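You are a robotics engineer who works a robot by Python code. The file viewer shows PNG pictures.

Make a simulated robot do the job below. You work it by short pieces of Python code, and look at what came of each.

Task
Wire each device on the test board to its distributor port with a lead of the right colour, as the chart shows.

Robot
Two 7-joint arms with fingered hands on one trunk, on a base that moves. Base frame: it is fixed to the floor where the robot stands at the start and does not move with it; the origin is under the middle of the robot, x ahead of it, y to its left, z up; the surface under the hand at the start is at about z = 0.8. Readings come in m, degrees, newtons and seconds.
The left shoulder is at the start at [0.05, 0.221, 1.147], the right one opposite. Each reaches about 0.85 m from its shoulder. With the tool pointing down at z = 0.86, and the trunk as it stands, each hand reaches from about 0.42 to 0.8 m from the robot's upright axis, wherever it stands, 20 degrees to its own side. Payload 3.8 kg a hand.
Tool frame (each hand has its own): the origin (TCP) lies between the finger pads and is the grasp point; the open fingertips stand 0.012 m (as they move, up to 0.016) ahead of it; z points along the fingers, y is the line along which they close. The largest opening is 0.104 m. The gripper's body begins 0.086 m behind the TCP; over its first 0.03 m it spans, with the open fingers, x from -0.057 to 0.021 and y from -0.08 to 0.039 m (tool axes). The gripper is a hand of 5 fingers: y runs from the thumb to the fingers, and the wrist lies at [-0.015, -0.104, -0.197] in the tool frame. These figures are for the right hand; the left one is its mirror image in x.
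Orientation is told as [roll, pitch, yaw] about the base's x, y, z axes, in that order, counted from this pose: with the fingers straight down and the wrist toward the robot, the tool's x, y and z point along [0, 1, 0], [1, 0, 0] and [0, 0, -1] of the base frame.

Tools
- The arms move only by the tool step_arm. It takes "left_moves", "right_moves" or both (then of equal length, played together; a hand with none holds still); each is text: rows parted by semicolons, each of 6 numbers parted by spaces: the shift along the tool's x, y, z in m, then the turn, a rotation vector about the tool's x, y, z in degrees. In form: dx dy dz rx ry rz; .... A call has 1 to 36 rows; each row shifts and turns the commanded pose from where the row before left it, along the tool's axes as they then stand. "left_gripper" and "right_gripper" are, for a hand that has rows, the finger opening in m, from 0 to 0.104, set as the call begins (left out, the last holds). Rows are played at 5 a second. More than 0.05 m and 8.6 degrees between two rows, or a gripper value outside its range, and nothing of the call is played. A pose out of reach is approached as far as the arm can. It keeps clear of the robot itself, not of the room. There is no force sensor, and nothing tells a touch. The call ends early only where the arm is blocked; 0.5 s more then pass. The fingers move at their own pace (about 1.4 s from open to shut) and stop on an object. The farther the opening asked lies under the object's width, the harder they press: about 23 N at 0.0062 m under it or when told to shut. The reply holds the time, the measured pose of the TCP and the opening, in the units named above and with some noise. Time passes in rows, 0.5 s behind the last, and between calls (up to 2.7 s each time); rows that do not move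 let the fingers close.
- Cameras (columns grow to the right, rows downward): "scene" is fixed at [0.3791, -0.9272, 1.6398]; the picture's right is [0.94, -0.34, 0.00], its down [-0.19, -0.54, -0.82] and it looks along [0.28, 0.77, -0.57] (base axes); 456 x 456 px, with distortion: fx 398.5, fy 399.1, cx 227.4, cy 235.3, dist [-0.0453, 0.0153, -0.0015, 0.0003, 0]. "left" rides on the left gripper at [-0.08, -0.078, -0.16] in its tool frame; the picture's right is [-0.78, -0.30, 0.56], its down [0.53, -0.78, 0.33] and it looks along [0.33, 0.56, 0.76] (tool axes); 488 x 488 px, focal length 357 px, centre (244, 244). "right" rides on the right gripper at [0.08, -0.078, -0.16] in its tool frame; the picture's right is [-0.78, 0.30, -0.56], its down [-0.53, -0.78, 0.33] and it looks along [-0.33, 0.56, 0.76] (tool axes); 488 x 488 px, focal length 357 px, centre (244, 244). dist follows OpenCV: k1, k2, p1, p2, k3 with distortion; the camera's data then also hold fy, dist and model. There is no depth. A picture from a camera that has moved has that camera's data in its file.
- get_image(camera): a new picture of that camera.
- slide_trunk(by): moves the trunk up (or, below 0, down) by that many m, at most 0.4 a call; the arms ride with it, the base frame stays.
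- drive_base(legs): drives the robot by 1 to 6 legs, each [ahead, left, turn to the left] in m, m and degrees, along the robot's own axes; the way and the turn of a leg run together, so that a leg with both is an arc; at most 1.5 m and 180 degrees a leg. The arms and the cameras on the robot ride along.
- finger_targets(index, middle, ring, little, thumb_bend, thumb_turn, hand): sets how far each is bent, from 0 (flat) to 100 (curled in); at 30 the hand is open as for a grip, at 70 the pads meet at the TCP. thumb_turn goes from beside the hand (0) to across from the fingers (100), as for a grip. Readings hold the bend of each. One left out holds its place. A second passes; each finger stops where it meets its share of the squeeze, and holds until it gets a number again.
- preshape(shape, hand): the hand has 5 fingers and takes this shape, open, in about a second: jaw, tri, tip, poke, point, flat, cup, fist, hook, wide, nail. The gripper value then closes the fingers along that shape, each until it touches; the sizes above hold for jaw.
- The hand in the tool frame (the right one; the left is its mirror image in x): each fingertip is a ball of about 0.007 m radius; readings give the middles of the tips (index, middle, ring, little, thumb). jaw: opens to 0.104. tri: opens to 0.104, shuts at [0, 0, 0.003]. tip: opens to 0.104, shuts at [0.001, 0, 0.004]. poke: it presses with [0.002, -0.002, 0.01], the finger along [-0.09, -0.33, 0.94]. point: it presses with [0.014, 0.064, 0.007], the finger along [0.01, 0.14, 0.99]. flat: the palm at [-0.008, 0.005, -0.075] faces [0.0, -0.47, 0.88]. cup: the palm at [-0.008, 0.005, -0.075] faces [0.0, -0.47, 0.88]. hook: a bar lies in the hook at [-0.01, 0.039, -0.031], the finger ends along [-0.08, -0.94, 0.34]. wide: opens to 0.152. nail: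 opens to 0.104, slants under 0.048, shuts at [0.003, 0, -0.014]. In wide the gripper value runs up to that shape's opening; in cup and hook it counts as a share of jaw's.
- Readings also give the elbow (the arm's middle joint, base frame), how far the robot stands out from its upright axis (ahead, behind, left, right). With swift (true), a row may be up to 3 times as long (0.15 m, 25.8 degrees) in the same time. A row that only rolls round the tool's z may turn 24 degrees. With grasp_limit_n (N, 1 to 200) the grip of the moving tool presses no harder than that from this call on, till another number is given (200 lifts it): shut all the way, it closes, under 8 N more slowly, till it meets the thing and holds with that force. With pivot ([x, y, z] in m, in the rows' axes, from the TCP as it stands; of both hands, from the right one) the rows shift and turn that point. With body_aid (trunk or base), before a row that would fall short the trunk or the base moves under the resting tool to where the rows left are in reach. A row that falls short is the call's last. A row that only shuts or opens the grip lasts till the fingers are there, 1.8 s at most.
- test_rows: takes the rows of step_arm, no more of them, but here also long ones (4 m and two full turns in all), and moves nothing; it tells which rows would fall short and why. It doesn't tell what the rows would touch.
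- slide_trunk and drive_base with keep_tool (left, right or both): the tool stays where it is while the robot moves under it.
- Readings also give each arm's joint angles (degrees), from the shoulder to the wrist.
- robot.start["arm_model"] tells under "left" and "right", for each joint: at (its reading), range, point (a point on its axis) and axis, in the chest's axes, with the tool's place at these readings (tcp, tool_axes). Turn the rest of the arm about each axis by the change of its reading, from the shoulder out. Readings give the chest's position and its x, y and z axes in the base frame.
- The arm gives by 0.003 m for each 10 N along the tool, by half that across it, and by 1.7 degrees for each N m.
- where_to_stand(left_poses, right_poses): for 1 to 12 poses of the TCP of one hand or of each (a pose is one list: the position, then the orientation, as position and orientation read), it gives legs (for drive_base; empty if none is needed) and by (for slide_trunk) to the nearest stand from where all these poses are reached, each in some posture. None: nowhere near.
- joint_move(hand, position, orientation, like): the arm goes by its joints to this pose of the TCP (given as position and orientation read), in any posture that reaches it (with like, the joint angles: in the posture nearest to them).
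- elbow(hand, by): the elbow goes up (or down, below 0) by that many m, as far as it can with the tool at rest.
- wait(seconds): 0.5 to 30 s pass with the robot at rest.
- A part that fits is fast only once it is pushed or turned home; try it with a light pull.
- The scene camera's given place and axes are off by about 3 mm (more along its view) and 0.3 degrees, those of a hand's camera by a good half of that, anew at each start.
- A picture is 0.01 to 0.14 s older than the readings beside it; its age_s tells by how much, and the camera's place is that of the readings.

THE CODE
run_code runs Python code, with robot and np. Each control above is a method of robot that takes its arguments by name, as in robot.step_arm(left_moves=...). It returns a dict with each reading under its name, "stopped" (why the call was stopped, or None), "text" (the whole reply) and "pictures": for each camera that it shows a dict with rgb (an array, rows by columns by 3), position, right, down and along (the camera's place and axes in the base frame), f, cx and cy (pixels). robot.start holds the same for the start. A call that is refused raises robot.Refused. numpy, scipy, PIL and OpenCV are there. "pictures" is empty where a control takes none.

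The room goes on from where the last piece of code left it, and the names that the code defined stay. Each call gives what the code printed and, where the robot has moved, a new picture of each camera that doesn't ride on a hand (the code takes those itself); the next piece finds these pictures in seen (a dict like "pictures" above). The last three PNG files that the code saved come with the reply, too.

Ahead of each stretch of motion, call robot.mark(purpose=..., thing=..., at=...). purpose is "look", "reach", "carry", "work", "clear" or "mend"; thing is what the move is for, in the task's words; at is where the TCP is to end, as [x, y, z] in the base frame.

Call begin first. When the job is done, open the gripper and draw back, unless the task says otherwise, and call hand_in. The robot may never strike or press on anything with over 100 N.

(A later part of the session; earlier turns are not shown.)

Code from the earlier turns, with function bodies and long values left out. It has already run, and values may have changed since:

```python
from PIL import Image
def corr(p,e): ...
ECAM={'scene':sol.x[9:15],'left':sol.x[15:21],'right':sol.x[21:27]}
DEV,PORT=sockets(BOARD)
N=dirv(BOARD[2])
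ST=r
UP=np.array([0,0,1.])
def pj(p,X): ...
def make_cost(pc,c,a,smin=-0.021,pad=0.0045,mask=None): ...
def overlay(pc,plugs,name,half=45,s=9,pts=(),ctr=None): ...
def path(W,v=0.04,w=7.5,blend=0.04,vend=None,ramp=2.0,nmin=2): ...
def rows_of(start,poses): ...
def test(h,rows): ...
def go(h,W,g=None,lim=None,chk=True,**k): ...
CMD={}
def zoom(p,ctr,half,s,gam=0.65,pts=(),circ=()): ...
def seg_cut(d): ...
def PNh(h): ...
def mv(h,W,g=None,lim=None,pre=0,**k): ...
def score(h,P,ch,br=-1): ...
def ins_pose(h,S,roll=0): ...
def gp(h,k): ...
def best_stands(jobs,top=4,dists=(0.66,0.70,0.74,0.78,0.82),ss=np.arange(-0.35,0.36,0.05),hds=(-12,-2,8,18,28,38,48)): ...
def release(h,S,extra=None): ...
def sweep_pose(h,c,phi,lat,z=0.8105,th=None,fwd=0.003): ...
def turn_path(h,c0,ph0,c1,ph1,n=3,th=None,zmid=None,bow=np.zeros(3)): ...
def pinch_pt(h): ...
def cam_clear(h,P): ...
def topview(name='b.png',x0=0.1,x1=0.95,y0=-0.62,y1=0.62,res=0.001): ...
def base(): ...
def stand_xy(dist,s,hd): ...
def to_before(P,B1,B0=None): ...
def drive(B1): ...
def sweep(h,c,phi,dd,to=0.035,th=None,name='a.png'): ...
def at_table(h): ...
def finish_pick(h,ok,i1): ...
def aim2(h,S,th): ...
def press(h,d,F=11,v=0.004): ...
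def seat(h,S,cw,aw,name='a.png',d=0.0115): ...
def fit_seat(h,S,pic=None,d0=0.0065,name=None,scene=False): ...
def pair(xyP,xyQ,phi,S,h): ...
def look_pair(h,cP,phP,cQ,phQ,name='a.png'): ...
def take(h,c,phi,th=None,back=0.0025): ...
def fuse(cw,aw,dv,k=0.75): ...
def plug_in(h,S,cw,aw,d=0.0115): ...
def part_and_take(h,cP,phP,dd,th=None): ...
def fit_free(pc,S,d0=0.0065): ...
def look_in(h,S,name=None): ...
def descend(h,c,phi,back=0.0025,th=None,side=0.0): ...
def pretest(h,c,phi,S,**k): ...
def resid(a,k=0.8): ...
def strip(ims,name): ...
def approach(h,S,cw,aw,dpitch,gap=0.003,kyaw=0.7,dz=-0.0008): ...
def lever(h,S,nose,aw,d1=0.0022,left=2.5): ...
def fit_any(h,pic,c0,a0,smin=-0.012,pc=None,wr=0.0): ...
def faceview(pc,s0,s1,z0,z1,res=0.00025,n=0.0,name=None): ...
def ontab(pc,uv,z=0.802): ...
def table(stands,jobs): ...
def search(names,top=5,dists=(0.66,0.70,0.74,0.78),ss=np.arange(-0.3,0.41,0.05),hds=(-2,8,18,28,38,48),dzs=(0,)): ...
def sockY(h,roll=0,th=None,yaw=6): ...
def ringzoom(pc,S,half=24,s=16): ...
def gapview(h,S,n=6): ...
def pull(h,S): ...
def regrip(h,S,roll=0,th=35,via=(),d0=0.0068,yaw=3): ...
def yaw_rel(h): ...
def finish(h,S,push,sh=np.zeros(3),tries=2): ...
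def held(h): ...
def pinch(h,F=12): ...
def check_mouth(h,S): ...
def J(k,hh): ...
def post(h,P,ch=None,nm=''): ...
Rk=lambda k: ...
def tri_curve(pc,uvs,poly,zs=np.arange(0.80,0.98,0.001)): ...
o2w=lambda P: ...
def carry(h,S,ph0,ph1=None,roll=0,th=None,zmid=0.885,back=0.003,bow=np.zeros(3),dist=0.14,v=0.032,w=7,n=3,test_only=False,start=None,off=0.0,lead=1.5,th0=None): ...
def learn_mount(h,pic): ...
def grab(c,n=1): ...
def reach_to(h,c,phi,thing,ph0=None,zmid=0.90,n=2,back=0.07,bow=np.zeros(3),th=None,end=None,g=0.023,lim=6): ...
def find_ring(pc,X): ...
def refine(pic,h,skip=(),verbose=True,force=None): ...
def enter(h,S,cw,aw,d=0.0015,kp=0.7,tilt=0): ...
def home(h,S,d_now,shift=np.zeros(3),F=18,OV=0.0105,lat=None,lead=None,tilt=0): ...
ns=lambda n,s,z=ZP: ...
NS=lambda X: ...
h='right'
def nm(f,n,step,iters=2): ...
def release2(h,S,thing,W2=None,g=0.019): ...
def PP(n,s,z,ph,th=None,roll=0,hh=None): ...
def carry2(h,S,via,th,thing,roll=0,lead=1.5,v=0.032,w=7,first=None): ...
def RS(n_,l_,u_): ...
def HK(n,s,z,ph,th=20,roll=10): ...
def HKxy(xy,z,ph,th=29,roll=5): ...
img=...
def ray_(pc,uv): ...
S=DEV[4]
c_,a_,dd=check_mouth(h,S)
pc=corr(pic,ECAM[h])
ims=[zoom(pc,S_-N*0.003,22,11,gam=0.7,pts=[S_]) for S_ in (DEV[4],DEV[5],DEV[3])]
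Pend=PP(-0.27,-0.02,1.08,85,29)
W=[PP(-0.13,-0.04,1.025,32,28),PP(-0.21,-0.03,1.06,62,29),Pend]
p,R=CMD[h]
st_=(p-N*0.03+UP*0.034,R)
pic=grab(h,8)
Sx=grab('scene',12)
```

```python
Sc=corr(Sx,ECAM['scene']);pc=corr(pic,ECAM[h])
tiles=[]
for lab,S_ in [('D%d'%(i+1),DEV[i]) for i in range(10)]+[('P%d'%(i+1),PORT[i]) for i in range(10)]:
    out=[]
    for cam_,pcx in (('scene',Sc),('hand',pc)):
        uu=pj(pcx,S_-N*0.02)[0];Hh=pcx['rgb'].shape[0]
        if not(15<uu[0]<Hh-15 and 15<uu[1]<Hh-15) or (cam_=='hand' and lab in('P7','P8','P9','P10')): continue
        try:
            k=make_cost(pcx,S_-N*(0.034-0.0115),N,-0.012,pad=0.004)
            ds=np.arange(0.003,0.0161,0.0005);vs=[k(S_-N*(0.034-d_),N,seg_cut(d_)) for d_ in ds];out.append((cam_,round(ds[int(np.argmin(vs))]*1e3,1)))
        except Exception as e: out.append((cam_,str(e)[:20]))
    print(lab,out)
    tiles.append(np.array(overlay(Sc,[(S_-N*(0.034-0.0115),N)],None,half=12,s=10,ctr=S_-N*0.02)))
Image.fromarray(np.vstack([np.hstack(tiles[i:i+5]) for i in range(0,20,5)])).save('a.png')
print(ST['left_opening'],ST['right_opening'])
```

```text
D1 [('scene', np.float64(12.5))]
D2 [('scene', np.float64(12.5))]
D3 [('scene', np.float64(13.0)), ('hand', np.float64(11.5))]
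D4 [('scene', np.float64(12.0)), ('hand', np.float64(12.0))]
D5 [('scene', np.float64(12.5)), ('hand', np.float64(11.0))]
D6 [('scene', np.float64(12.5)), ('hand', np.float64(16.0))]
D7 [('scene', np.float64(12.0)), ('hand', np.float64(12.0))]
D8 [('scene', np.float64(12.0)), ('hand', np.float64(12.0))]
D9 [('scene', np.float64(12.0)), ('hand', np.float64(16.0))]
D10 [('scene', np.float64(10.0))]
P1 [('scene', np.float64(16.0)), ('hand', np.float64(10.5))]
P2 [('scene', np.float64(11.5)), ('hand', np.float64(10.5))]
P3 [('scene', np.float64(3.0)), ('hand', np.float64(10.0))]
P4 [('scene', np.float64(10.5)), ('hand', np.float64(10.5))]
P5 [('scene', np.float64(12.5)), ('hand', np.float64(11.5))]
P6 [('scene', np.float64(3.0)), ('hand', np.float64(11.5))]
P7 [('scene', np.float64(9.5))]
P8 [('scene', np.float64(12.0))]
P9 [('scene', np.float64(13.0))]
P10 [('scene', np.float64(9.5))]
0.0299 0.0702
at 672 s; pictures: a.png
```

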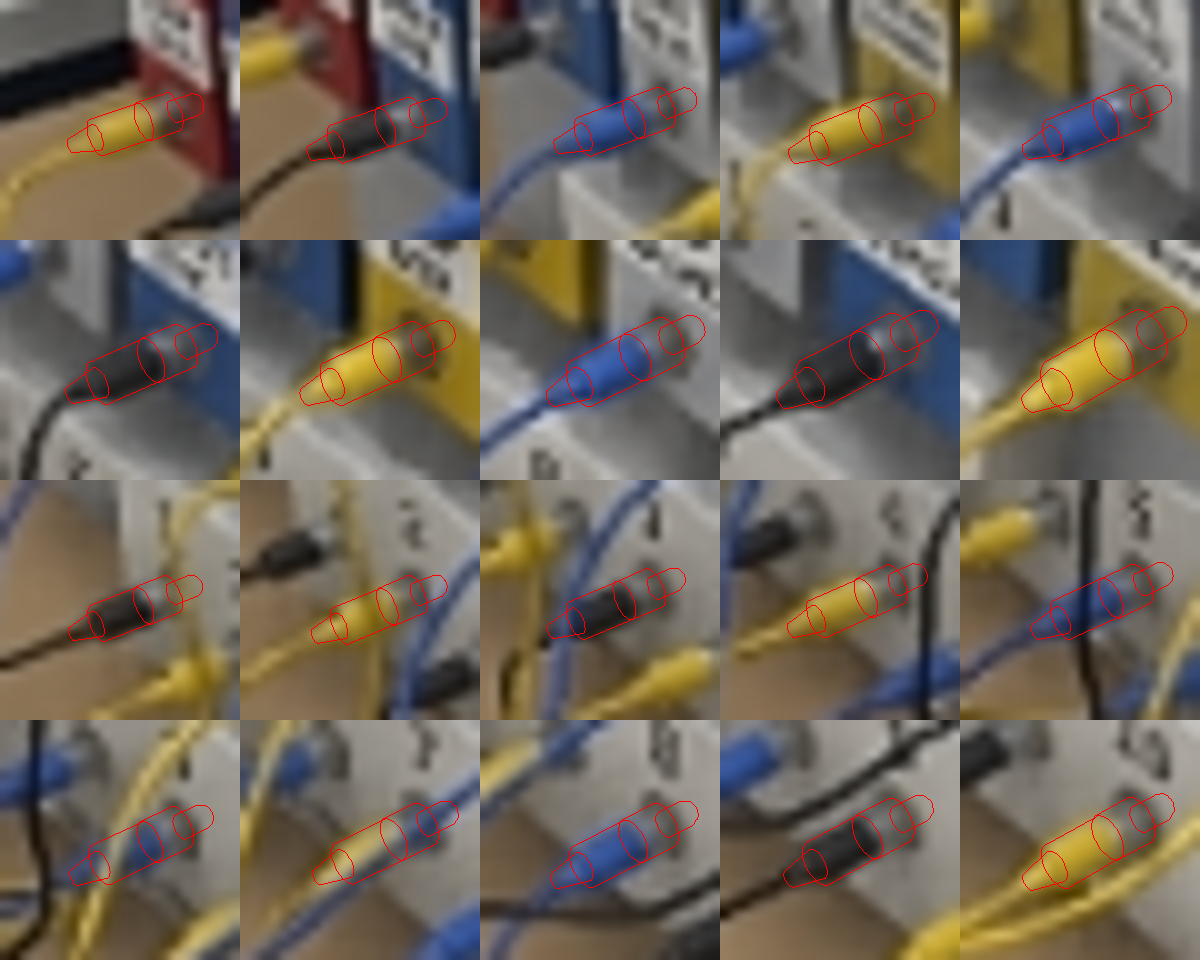

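Request:
hand_in()

```text
Handed in.
```

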